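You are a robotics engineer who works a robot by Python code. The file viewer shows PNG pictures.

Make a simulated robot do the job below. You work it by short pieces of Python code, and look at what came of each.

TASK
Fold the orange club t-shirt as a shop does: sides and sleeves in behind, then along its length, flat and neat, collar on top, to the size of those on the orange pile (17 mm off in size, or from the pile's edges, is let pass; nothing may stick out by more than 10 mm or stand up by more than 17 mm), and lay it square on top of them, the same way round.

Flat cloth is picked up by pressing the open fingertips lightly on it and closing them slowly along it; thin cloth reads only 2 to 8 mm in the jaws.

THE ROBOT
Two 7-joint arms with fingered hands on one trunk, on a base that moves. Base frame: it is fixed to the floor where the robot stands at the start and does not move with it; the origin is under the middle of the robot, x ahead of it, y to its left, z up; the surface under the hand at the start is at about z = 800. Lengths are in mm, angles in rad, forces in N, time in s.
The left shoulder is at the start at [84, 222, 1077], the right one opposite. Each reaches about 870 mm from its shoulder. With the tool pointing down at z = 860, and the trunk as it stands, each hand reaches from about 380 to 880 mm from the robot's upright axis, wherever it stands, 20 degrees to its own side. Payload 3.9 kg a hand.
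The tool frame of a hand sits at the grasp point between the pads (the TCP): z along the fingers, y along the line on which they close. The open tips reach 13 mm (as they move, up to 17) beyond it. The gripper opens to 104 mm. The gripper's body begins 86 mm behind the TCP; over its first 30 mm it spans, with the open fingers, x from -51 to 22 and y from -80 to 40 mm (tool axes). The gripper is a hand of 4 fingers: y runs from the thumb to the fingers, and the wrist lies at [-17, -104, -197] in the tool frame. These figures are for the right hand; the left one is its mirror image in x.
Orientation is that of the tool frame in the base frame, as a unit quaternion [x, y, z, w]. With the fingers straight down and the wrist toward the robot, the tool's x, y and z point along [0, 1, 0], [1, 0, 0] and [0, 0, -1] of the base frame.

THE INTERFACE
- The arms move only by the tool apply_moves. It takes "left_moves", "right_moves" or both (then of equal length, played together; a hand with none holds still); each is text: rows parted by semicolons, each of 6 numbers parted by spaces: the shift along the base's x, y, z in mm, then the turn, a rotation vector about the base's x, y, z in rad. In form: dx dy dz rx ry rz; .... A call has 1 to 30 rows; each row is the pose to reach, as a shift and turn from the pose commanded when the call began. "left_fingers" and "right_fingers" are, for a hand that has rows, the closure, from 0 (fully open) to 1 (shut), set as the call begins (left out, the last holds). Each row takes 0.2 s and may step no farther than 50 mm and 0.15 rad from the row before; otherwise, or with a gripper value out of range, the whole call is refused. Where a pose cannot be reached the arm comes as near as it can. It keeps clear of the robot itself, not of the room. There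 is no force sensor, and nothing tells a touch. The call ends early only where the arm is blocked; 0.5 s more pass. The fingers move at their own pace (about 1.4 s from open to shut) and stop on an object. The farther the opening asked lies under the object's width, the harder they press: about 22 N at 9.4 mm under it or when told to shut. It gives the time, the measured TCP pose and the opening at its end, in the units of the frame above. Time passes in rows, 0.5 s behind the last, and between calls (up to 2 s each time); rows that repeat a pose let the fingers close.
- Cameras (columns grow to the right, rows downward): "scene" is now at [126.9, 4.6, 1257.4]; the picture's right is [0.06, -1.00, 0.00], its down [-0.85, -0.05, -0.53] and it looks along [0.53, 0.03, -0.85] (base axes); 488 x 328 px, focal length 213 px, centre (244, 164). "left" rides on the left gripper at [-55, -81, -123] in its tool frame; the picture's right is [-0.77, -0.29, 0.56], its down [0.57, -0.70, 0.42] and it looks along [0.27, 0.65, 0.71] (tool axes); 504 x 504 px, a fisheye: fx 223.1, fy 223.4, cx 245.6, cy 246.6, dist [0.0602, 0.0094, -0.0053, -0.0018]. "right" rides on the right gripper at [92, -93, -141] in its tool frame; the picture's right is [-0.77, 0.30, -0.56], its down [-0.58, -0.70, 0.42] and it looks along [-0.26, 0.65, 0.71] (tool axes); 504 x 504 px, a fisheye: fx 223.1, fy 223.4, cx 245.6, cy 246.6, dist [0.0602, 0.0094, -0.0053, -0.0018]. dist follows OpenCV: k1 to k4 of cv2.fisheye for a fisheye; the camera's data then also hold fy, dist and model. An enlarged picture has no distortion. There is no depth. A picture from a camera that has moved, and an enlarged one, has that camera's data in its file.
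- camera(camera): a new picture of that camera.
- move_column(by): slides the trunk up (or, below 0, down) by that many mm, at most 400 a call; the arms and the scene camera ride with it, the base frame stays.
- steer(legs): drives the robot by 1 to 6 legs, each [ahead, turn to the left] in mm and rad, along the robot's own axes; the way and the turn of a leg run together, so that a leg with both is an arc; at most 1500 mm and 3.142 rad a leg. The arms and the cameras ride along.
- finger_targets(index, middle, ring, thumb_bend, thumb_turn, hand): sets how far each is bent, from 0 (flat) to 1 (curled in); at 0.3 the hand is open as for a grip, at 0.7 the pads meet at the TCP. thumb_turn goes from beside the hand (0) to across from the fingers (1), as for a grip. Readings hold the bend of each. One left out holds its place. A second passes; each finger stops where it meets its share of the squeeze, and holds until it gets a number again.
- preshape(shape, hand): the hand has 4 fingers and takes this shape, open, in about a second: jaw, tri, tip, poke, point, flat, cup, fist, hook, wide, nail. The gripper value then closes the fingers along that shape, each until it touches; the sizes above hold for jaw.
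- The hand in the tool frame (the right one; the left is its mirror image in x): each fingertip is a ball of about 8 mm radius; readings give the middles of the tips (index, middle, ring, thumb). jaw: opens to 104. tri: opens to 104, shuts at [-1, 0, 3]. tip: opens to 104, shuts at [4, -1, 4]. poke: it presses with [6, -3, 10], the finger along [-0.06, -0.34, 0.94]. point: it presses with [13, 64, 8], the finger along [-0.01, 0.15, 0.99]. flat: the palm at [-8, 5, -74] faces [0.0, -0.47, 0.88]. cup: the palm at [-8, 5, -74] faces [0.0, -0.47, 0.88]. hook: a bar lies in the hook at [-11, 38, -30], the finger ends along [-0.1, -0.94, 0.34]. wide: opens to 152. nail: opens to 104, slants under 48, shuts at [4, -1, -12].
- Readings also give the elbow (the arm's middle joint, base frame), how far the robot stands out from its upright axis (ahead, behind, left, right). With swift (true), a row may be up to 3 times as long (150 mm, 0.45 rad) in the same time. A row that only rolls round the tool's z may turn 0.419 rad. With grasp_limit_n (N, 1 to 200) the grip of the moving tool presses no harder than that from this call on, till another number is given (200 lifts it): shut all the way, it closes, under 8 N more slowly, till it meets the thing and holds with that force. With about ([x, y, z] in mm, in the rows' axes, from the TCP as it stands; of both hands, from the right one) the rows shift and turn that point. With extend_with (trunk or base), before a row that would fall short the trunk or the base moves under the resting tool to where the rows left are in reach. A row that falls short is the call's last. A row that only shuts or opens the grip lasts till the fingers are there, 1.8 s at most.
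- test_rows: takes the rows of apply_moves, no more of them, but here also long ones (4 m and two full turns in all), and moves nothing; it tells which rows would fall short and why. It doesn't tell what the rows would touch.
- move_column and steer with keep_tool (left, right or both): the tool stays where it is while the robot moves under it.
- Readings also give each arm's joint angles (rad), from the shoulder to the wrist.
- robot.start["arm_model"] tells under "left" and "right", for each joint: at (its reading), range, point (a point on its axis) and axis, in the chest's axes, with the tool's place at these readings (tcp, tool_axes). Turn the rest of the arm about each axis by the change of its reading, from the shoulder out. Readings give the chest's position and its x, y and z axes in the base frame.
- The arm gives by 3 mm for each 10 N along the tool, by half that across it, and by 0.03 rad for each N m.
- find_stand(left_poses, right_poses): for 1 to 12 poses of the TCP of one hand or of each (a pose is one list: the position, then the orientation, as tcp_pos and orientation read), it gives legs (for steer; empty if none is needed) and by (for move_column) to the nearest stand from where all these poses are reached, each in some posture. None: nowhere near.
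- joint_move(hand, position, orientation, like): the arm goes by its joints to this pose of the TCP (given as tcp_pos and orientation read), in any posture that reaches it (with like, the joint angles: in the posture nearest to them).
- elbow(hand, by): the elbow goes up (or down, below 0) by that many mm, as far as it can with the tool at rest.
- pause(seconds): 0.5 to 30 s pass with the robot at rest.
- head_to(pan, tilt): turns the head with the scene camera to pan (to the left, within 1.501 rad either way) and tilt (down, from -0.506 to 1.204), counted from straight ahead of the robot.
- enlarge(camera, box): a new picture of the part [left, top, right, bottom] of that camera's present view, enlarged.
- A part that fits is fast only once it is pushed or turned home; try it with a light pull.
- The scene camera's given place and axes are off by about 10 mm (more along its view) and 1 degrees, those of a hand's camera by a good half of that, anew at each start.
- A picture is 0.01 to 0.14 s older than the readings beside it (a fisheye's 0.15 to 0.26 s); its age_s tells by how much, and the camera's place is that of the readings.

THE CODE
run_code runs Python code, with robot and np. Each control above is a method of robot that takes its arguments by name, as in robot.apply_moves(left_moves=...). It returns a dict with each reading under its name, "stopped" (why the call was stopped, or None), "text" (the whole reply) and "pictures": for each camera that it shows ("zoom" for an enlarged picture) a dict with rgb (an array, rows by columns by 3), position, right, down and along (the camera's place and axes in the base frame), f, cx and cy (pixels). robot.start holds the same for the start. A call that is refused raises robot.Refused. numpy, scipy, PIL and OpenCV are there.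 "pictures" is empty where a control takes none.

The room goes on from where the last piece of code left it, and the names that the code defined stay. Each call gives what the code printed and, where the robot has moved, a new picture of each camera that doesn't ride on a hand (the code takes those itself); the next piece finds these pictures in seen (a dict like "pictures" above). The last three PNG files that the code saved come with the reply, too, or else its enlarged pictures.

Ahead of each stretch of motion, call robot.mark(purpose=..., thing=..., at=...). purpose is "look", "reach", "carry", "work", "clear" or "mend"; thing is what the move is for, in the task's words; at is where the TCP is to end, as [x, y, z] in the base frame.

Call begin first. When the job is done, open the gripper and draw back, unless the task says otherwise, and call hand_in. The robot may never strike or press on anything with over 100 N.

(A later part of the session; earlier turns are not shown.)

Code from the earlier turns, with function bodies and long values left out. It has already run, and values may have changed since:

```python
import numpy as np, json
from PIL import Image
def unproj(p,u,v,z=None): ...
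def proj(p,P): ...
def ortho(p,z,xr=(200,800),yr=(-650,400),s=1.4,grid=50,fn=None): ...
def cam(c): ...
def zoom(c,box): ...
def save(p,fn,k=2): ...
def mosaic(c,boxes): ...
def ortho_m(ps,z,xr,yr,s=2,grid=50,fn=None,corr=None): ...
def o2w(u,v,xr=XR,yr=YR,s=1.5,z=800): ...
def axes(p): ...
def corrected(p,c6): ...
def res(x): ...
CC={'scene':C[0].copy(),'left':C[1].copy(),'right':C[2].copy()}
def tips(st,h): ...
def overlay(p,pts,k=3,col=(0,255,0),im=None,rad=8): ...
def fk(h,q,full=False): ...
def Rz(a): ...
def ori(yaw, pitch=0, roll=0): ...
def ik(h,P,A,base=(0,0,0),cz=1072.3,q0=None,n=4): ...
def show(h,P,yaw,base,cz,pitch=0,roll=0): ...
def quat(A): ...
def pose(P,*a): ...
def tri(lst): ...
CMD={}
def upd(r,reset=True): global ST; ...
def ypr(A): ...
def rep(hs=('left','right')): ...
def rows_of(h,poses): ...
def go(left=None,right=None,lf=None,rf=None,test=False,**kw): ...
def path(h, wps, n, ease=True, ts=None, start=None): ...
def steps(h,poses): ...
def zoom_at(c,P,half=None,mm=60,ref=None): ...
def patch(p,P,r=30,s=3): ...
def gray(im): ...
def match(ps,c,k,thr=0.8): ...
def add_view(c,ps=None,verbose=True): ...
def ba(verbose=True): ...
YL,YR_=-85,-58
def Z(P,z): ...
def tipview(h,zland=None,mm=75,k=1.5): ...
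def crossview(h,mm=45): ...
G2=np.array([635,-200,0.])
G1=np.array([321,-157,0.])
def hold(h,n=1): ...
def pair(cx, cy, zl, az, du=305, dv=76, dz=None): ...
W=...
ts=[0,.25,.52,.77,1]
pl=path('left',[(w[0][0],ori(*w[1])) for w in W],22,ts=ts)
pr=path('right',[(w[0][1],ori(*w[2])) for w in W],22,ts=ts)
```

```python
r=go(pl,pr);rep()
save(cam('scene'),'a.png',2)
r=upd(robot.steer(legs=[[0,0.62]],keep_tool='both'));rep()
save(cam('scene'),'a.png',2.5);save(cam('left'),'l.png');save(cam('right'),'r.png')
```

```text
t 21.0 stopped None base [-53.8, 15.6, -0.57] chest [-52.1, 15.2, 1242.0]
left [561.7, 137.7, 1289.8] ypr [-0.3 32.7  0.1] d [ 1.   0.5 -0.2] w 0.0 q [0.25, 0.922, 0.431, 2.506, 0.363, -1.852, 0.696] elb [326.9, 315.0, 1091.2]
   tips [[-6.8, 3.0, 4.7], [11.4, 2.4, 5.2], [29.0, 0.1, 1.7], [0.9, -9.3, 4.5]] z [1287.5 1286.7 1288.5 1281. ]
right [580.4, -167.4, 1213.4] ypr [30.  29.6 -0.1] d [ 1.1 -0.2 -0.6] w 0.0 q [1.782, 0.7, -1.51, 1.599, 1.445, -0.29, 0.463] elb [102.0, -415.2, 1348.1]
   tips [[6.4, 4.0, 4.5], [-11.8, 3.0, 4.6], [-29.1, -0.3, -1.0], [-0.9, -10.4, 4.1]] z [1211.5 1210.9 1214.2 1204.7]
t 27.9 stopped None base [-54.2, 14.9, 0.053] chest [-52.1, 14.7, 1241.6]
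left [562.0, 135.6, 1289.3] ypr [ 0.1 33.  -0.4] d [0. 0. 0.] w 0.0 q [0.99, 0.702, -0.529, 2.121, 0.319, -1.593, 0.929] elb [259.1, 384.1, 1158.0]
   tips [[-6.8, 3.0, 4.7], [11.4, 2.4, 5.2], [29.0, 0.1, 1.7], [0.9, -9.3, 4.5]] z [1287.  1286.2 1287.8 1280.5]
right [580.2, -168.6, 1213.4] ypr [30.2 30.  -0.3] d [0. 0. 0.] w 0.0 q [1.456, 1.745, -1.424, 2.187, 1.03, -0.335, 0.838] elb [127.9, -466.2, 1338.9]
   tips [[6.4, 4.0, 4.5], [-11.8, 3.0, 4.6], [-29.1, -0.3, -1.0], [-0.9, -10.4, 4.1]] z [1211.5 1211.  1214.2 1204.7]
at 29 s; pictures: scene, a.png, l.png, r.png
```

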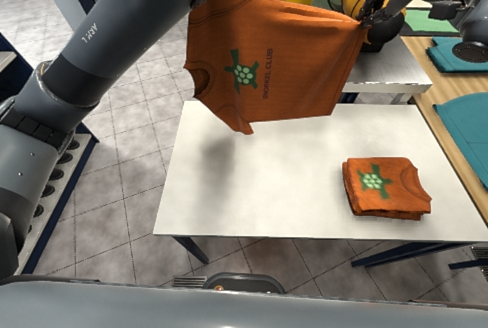

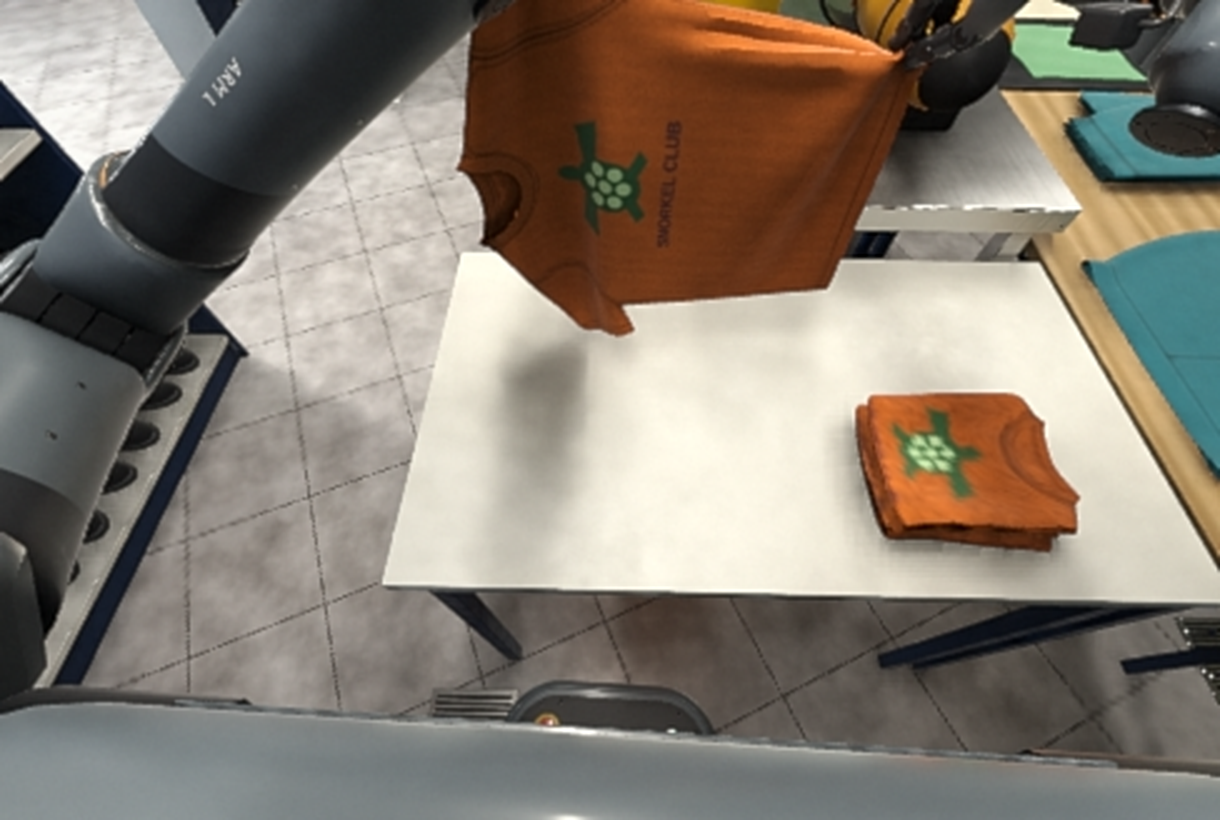

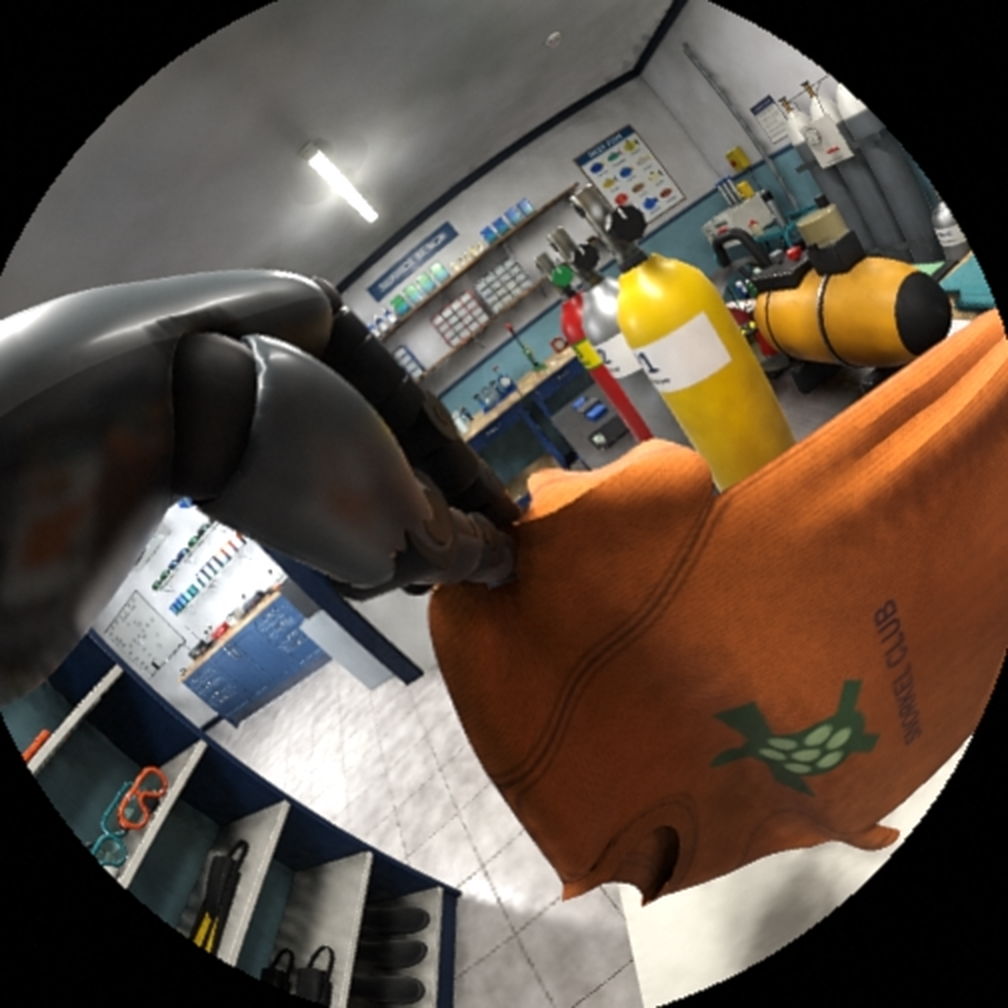

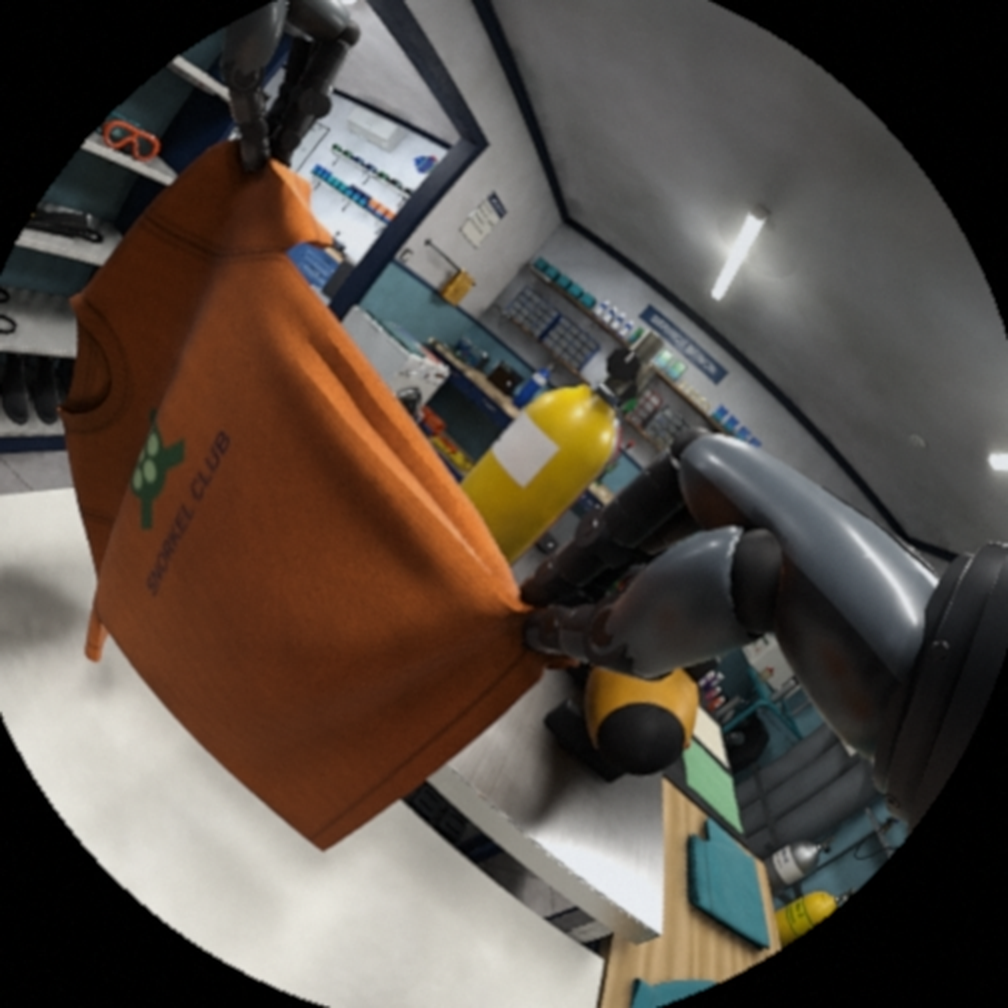

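```python
zs=zoom('scene',[175,55,295,140]);zl=zoom('left',[270,370,460,470]);zr2=zoom('right',[10,180,170,440])
save(zs,'a.png',2.5);save(zl,'b.png',2);save(zr2,'c.png',2)
Ss,Ls,Rs=[corrected(cam(c),CC[c]) for c in('scene','left','right')]
print('hem low',tri([(Ss,(828/2.5,288/2.5)),(Rs,(324/2,850/2))]))
print('collar up',tri([(Ss,(458/2.5,169/2.5)),(Ls,(563/2,899/2)),(Rs,(70/2,299/2))]))
print('collar low',tri([(Ss,(482/2.5,243/2.5)),(Ls,(645/2,905/2)),(Rs,(57/2,408/2))]))
print('sleeve low corner',tri([(Ss,(632/2.5,331/2.5)),(Ls,(898/2,835/2)),(Rs,(92/2,660/2))]))
```

```text
hem low (array([ 592.12854937, -201.28424121,  933.62426491]), [np.float64(0.04173113485596223), np.float64(0.04173113485617436)])
collar up (array([ 514.2127754 ,  213.27306675, 1119.89120827]), [np.float64(1.335312957909647), np.float64(3.0448629521834167), np.float64(3.2072779882119447)])
collar low (array([ 533.97274436,  215.67232376, 1015.3525787 ]), [np.float64(1.1122511385678926), np.float64(2.7001880703379633), np.float64(3.353595031879543)])
sleeve low corner (array([541.61418627,  42.47129217, 876.4520143 ]), [np.float64(1.834257082450675), np.float64(3.28799416008521), np.float64(4.5624578449483115)])
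at 29 s; pictures: a.png, b.png, c.png
```

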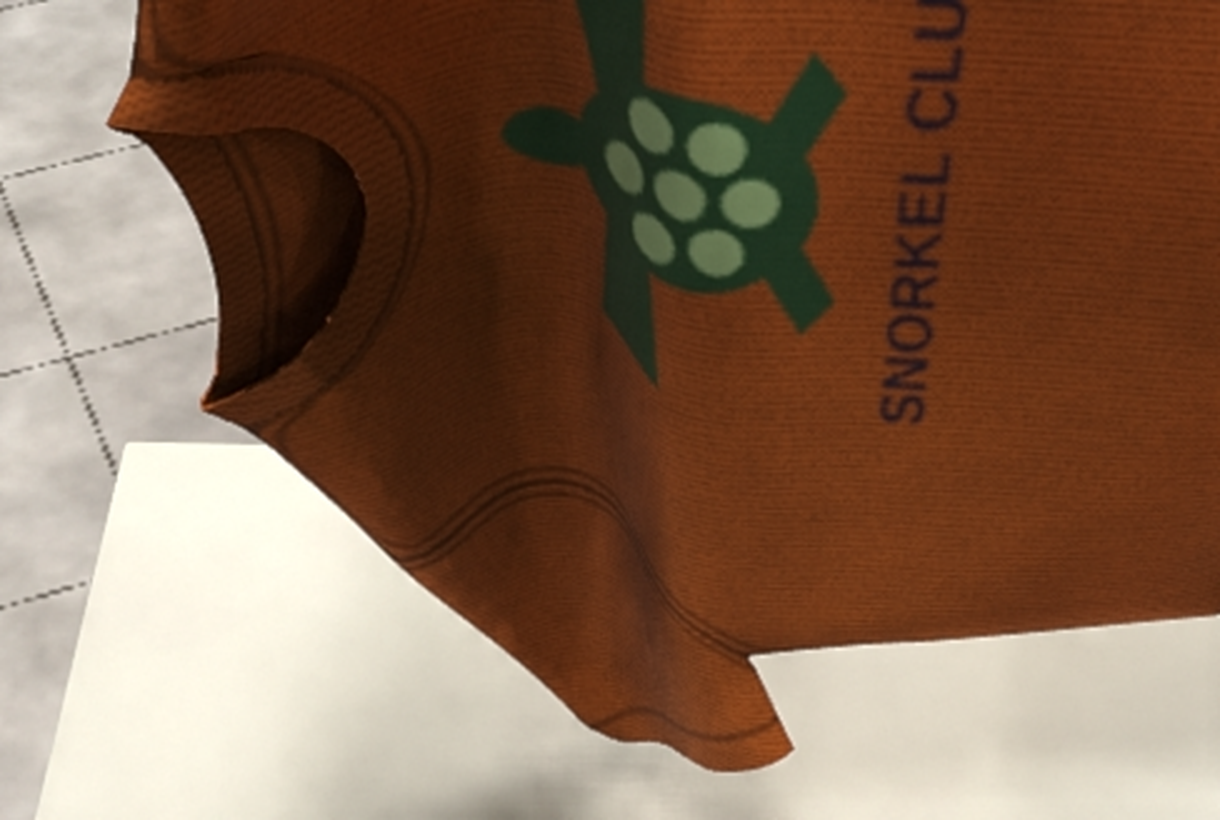

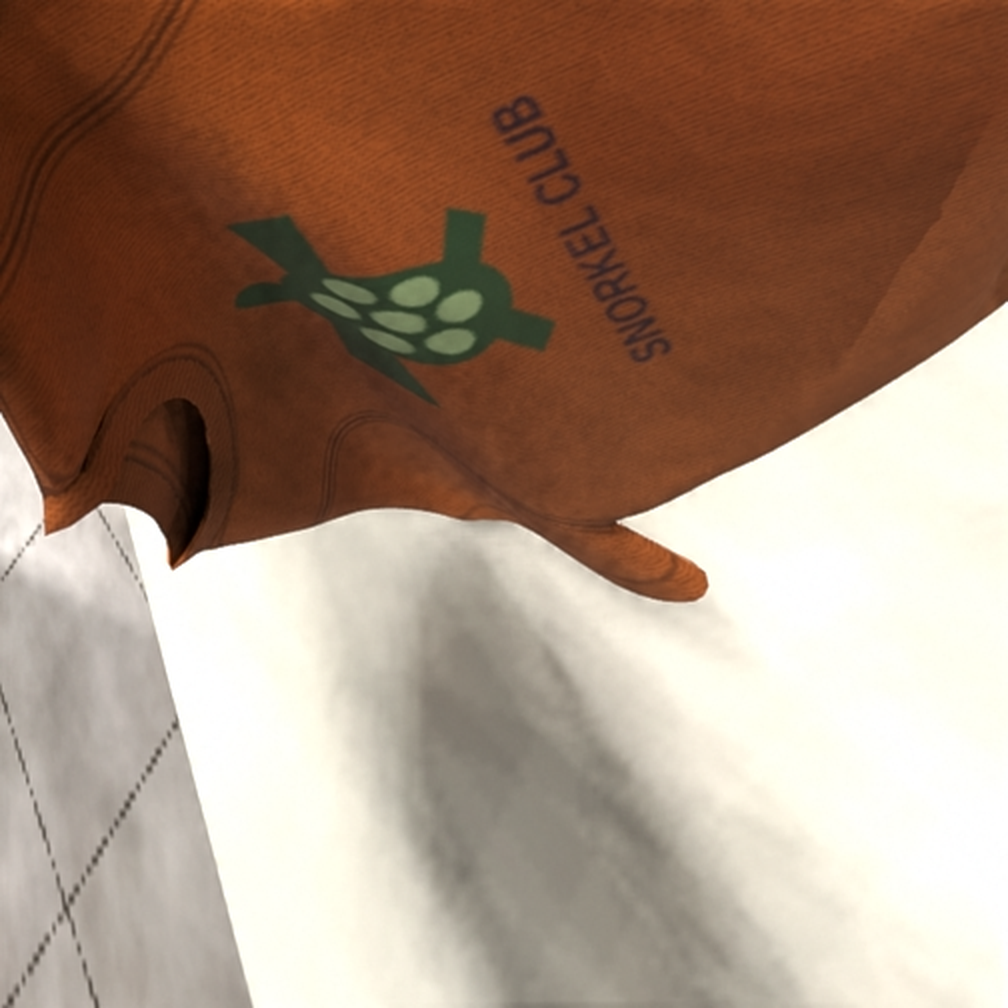

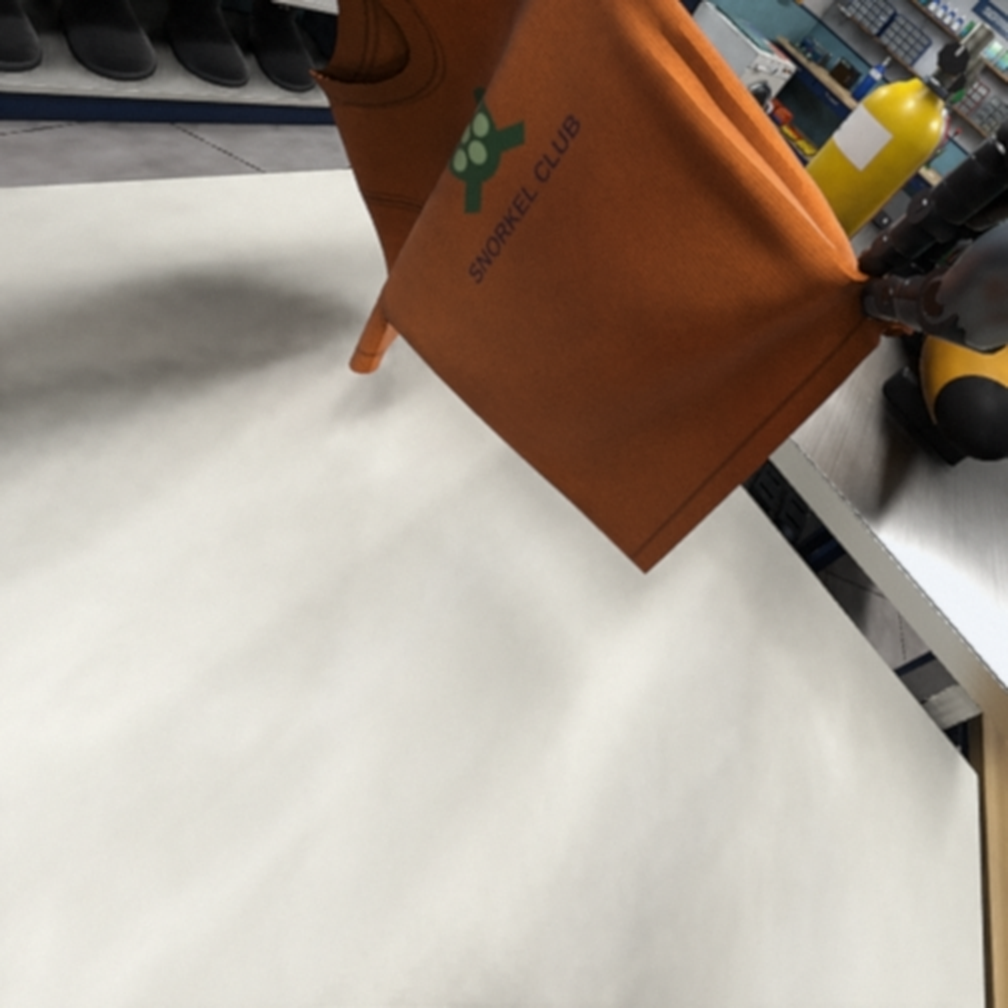

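```python
AZ=93.5
def pr2(xl,zl,dz=76,yl0=153):
    c=pair(0,0,zl,AZ,dz=dz); yl=yl0+(xl-430)*np.tan(np.radians(AZ-90)); off=np.array([xl,yl,0])-Z(c[0],0)
    return c[0]+off,c[1]+off
W=[(pr2(660,1287),33,30),(pr2(708,1280),33,30)]
pl=path('left',[(w[0][0],ori(0,w[1])) for w in W],7);pr=path('right',[(w[0][1],ori(30,w[2])) for w in W],7)
pl+=[pl[-1]]*1;pr+=[pr[-1]]*1
W=[(pr2(695,1258),32,29),(pr2(640,1226),28,26),(pr2(562,1165),22,20),(pr2(482,1090),14,12),(pr2(418,1020),8,5)]
pl+=path('left',[(w[0][0],ori(0,w[1])) for w in W],18,start=pl[-1]);pr+=path('right',[(w[0][1],ori(30,w[2])) for w in W],18,start=pr[-1])
print(steps('left',pl),steps('right',pr),[round(np.linalg.norm(a[0]-b[0])) for a,b in zip(pl,pr)],pl[-1][0],pr[-1][0])
t=go(pl,pr,test=True)
if 'every row' in t['text']:
    robot.mark(purpose='work',thing='orange club t-shirt (lay it face down)',at=list(map(float,pl[-1][0])))
    r=go(pl,pr);rep()
    save(zoom('scene',[110,60,370,235]),'a.png',2.5);save(cam('left'),'l.png');save(cam('right'),'r.png')
```

```text
(np.float64(28.88839577677127), 0.03205463412624818) (np.float64(28.946640940460526), 0.03243239543280964) [314, 314, 314, 314, 314, 314, 314, 314, 314, 314, 314, 314, 314, 314, 314, 314, 314, 314, 314, 314, 314, 314, 314, 314, 314, 314] [ 418.          152.26604856 1020.        ] [ 436.61980456 -152.16506496  944.        ]
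every row is in reach
left fingertips at the last pose, as now bent (base frame): [[421.0, 146.0, 1017.0], [421.0, 164.0, 1015.0], [418.0, 182.0, 1019.0], [410.0, 154.0, 1015.0]]
right fingertips at the last pose, as now bent (base frame): [[436.0, -144.0, 941.0], [444.0, -160.0, 941.0], [450.0, -177.0, 945.0], [428.0, -157.0, 940.0]]
t 34.8 stopped None base [-54.3, 14.9, 0.053] chest [-52.0, 14.9, 1241.0]
left [418.2, 152.2, 1019.7] ypr [-0.2  7.9  0. ] d [ 0.2 -0.1 -0.3] w 0.0 q [0.351, 0.803, -0.71, 2.468, 0.197, -1.611, 1.054] elb [116.0, 434.0, 1050.1]
   tips [[-6.8, 3.0, 4.7], [11.4, 2.4, 5.2], [29.0, 0.1, 1.7], [0.9, -9.3, 4.5]] z [1015.5 1014.9 1018.  1014. ]
right [436.3, -151.9, 944.2] ypr [29.8  5.  -0.2] d [-0.3  0.3  0.2] w 0.0 q [0.92, 1.623, -1.499, 2.382, 0.389, -0.55, 1.187] elb [138.9, -474.8, 1274.0]
   tips [[6.5, 2.7, 3.6], [-11.8, 3.0, 4.6], [-29.1, -0.3, -1.0], [-0.8, -11.1, 3.9]] z [940.8 939.9 945.2 939.4]
at 35 s; pictures: scene, a.png, l.png, r.png
```

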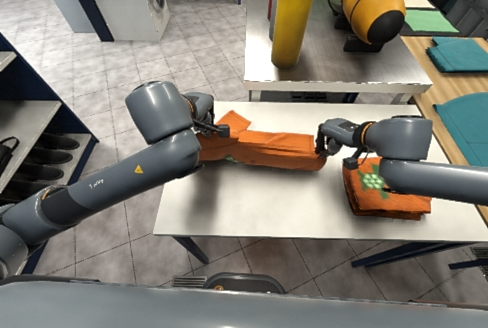

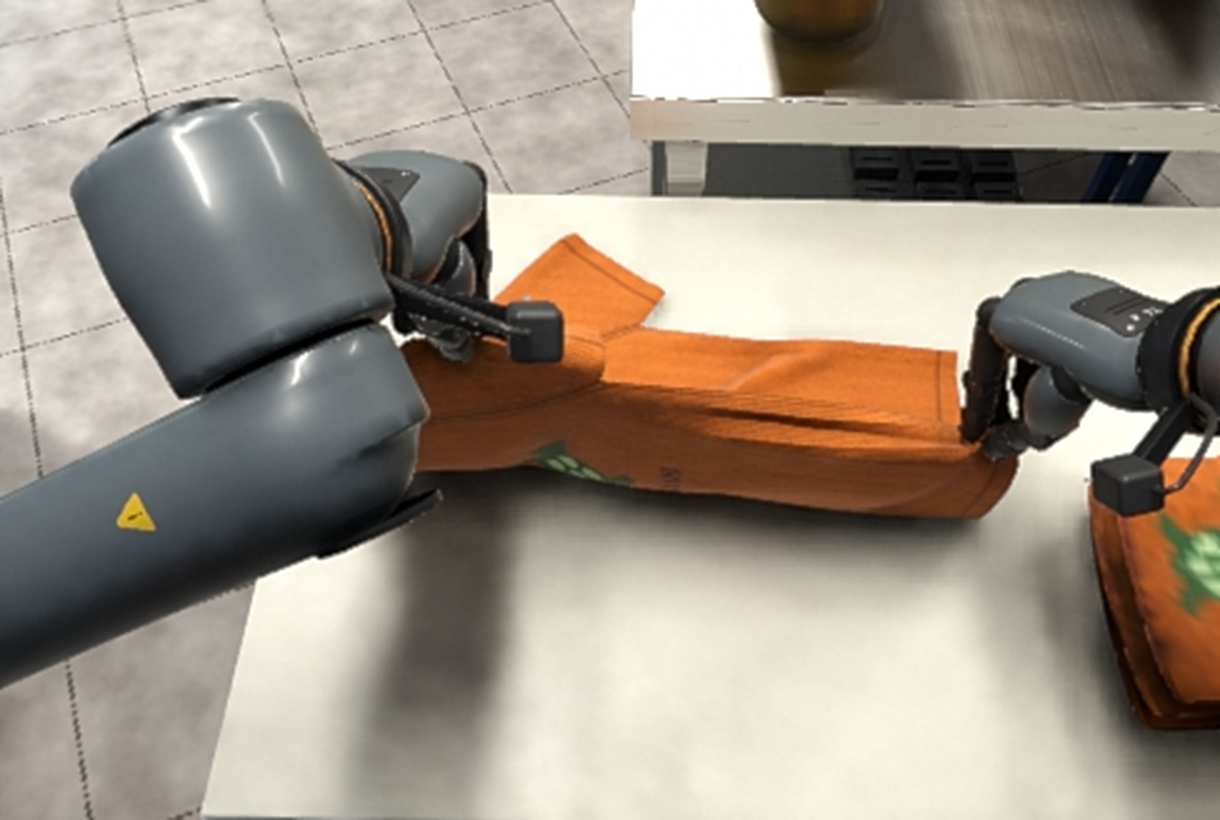

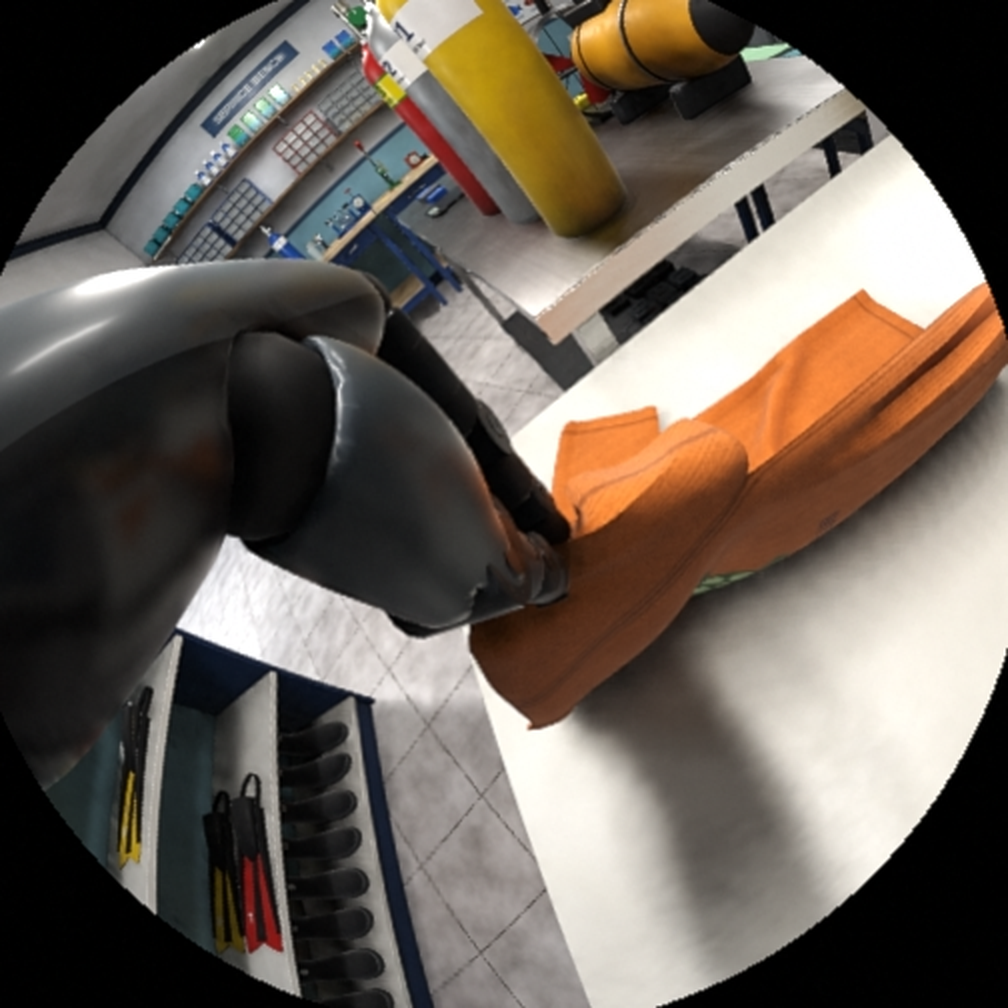

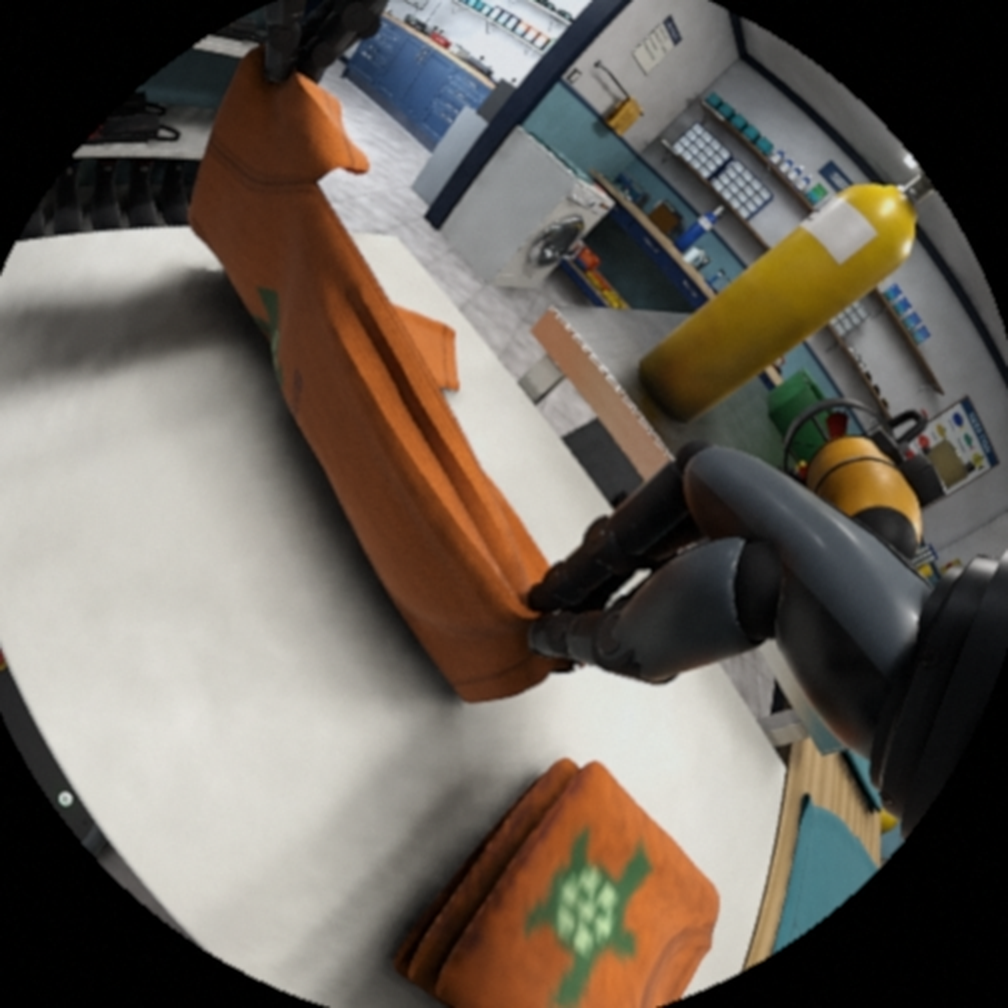

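```python
def top(z=804,xr=(230,790),yr=(-330,360),s=2,grid=50,fn='a.png',n=(3,3)):
    ref=cam('scene');q=corrected(ref,CC['scene'])
    cs=proj(q,np.array([[x,y,z] for x in xr for y in yr],float));H,W=ref['rgb'].shape[:2]
    u0,v0=np.maximum(np.nanmin(cs,0),0);u1,v1=np.minimum(np.nanmax(cs,0),[W,H])
    w=max(82,(u1-u0)/n[0]+8);h=w*H/W
    nx=int(np.ceil((u1-u0-6)/(w-6)));ny=int(np.ceil((v1-v0-6)/(h-6)))
    ps=[ref]
    for a in np.linspace(u0,max(u0,u1-w),max(nx,1)):
        for b in np.linspace(v0,max(v0,v1-h),max(ny,1)):
            a=min(a,W-w);b=min(b,H-h);ps.append(zoom('scene',[float(a),float(b),float(a+w),float(b+h)]))
    global TOP
    TOP=dict(ps=ps,z=z,xr=xr,yr=yr,s=s)
    return ortho_m([corrected(p,CC['scene']) for p in ps],z,xr,yr,s,grid,fn)
def tw(u,v,z=None):
    P=o2w(u,v,TOP['xr'],TOP['yr'],TOP['s'],TOP['z'])
    if z is None: return P
    c=corrected(TOP['ps'][0],CC['scene'])['position'];return c+(P-c)*(z-c[2])/(P[2]-c[2])
top();
```

```text
at 35 s; pictures: a.png
```

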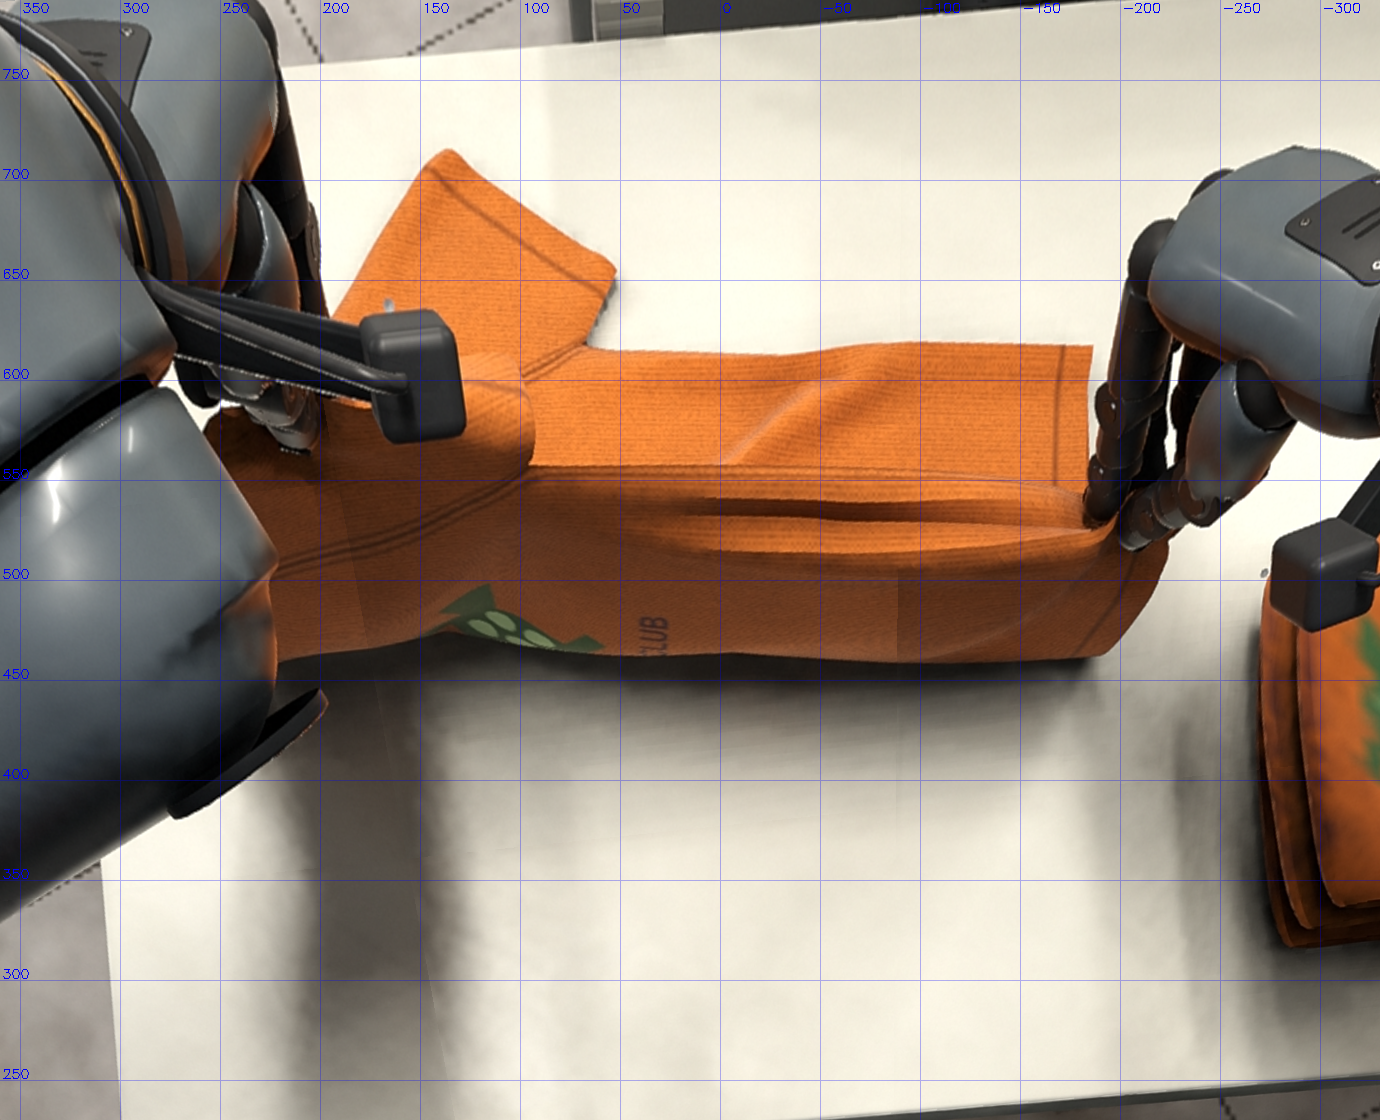

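```python
WL=[((372,150,955),ori(-10,0)),((347,149,908),ori(-15,-5))]
WR=[((380,-154,882),ori(29,0)),((345,-157,848),ori(27,-5))]
pl=path('left',WL,7,ts=[0,.58,1]);pr=path('right',WR,7,ts=[0,.58,1])
print(steps('left',pl),steps('right',pr),[round(np.linalg.norm(a[0]-b[0])) for a,b in zip(pl,pr)])
t=go(pl,pr,test=True)
if 'every row' in t['text']:
    robot.mark(purpose='work',thing='orange club t-shirt (fold first side and sleeve in)',at=[478,146,822])
    r=go(pl,pr);rep()
    top();save(cam('left'),'l.png');save(cam('right'),'r.png')
```

```text
(np.float64(25.900589953091323), 0.07287057835758547) (np.float64(27.174481012222), 0.04233546952843295) [314, 314, 313, 313, 312, 312, 312]
every row is in reach
left fingertips at the last pose, as now bent (base frame): [[348.0, 142.0, 904.0], [351.0, 160.0, 903.0], [354.0, 177.0, 907.0], [338.0, 153.0, 905.0]]
right fingertips at the last pose, as now bent (base frame): [[343.0, -149.0, 845.0], [351.0, -165.0, 845.0], [357.0, -182.0, 849.0], [334.0, -163.0, 846.0]]
t 37.0 stopped None base [-54.2, 14.9, 0.053] chest [-51.8, 15.1, 1242.3]
left [346.5, 149.1, 907.6] ypr [-15.   -4.9   0. ] d [-0.5  0.1 -0.4] w 0.0 q [0.129, 0.906, -0.801, 2.457, 0.276, -1.372, 0.86] elb [52.0, 457.1, 1052.0]
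   tips [[-6.8, 3.0, 4.7], [10.9, 1.8, 4.0], [29.0, 0.1, 1.7], [0.9, -9.3, 4.5]] z [902.7 903.5 905.9 903.9]
right [344.3, -156.7, 848.2] ypr [27.  -4.8 -0. ] d [-0.7  0.3  0.2] w 0.0 q [0.712, 1.525, -1.609, 2.395, 0.127, -0.695, 1.333] elb [137.0, -477.0, 1233.2]
   tips [[6.5, 2.7, 3.6], [-11.8, 3.0, 4.6], [-29.1, -0.3, -1.0], [-0.8, -11.1, 3.9]] z [844.4 843.4 849.2 845.2]
at 37 s; pictures: scene, a.png, l.png, r.png
```

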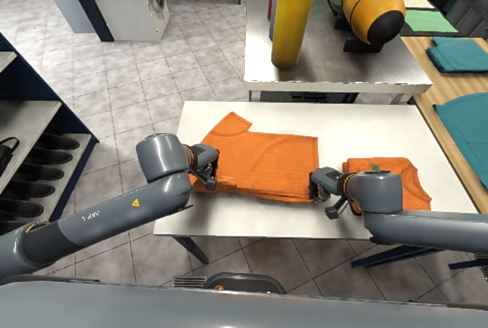

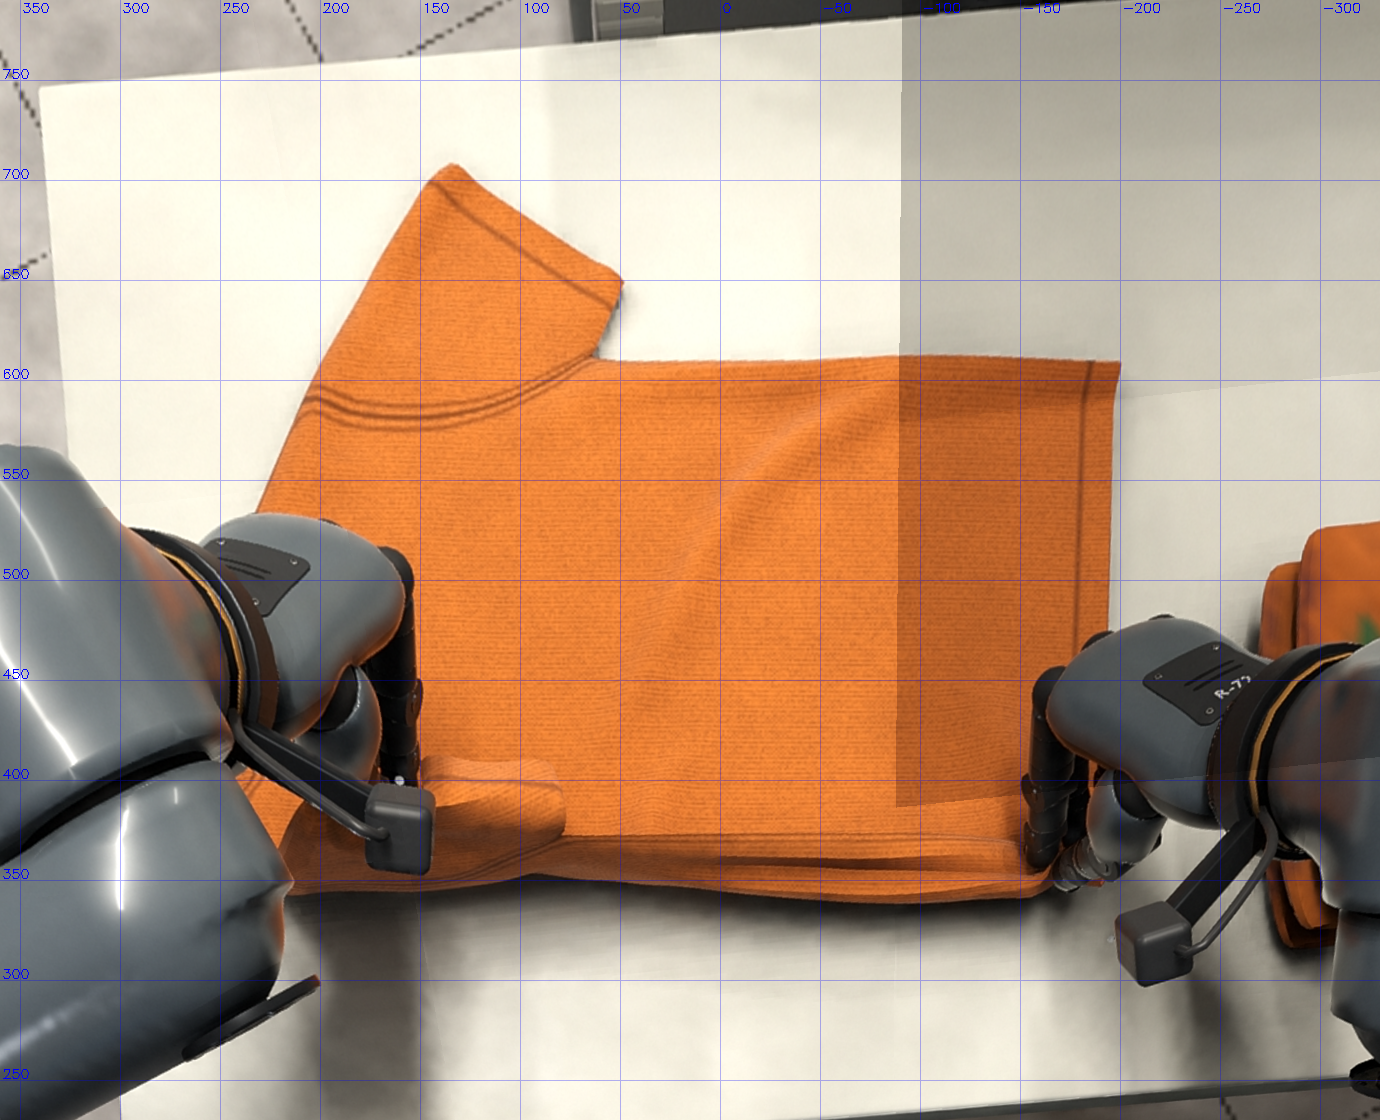

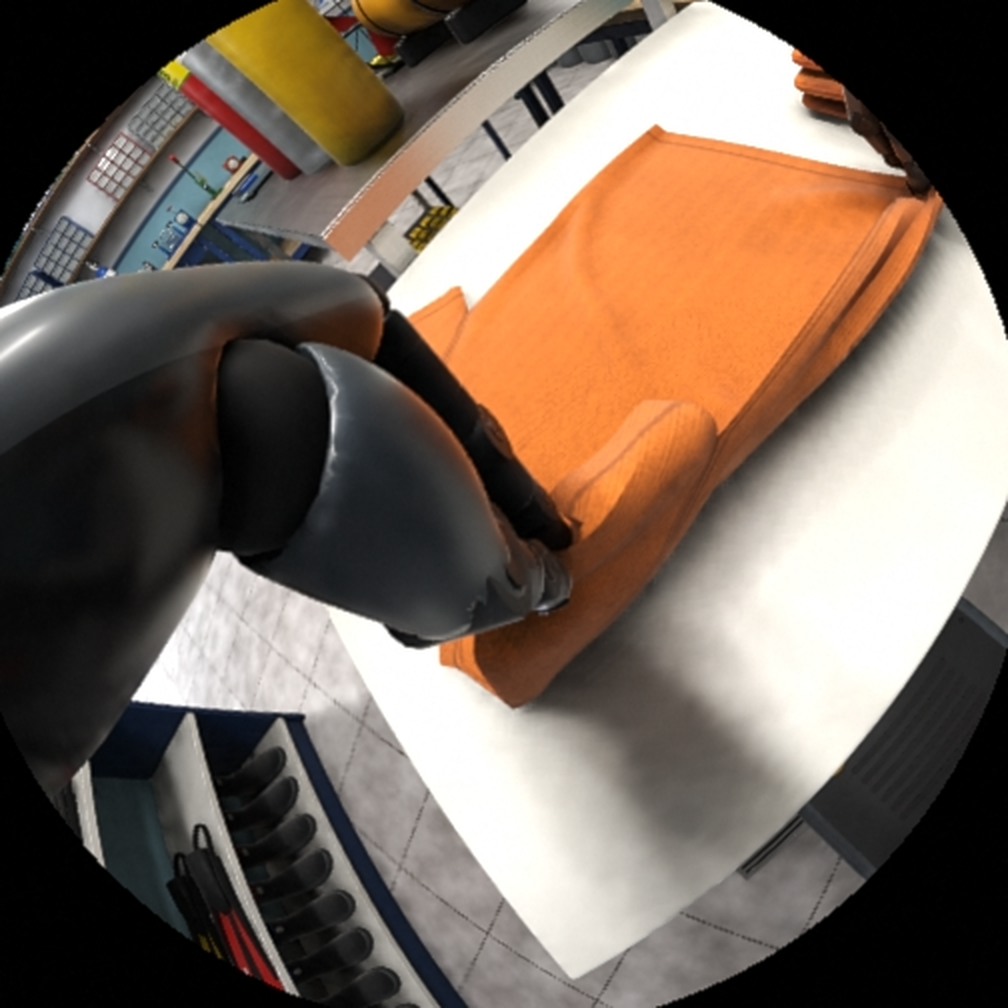

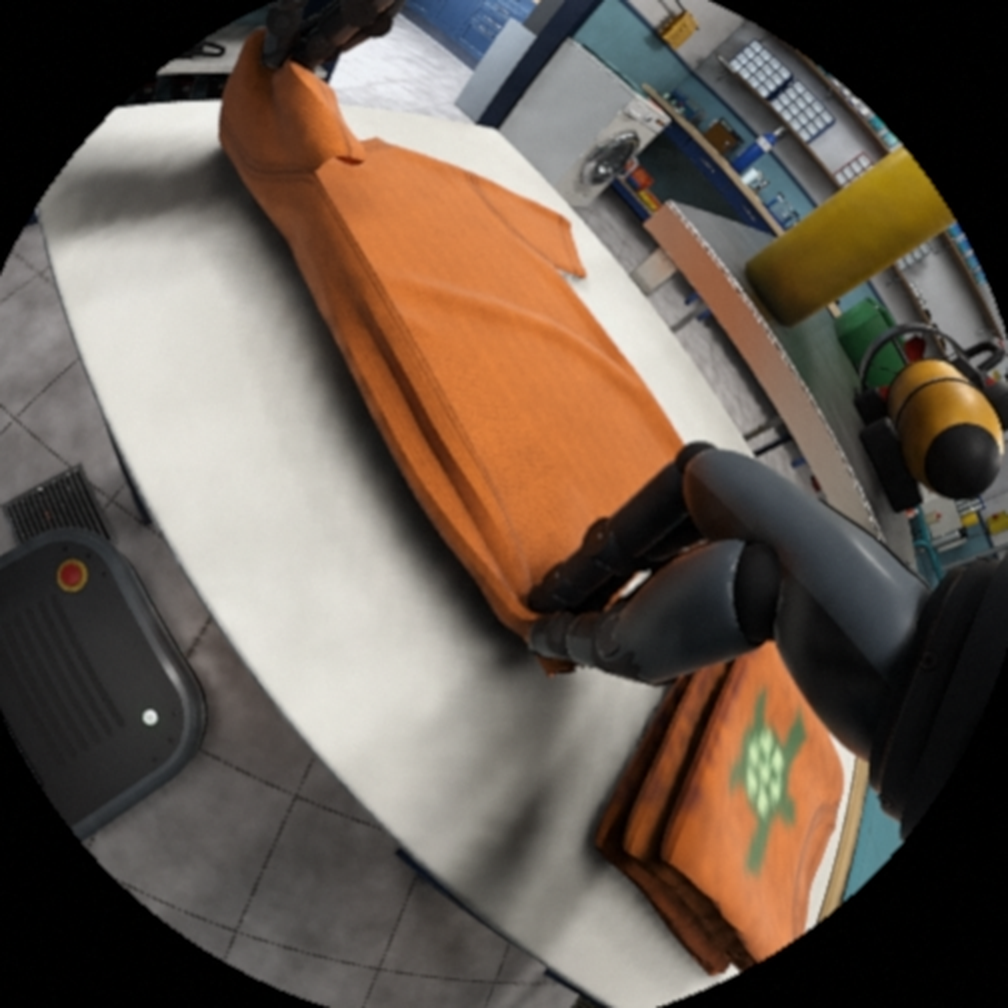

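```python
WL=[((395,145,893),ori(-10,0)),((440,141,862),ori(-4,5)),((470,138,830),ori(-1,8))]
WR=[((360,-160,850),ori(27,-2)),((376,-163,842),ori(26,2)),((387,-165,828),ori(25,5))]
ts=[0,.36,.7,1]
pl=path('left',WL,9,ts=ts);pr=path('right',WR,9,ts=ts)
print(steps('left',pl),steps('right',pr),[round(np.linalg.norm(a[0]-b[0])) for a,b in zip(pl,pr)])
r=go(pl,pr);rep()
top(z=810);save(cam('left'),'l.png');save(cam('right'),'r.png')
```

```text
(np.float64(24.47847052573711), 0.05914181847869137) (np.float64(8.492410203158084), 0.03122700962877875) [312, 311, 310, 310, 310, 311, 313, 314, 314]
t 39.7 stopped None base [-54.3, 14.9, 0.053] chest [-52.1, 15.1, 1241.8]
left [470.0, 138.2, 830.3] ypr [-1.3  7.8  0.1] d [0.  0.2 0.3] w 0.0 q [0.229, 0.634, -0.892, 1.925, -0.11, -1.107, 1.087] elb [86.0, 393.8, 1007.1]
   tips [[-6.8, 3.0, 4.7], [10.9, 1.8, 4.0], [29.0, 0.1, 1.7], [0.9, -9.3, 4.5]] z [826.  826.6 828.7 824.6]
right [386.2, -164.7, 829.1] ypr [25.1  5.   0.1] d [-0.8  0.3  1.1] w 0.0 q [0.569, 1.466, -1.508, 2.203, -0.225, -0.56, 1.592] elb [130.9, -476.0, 1207.1]
   tips [[6.5, 2.7, 3.6], [-11.8, 3.0, 4.6], [-29.1, -0.3, -1.0], [-0.8, -11.1, 3.9]] z [825.8 824.8 830.  824.2]
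at 41 s; pictures: scene, a.png, l.png, r.png
```

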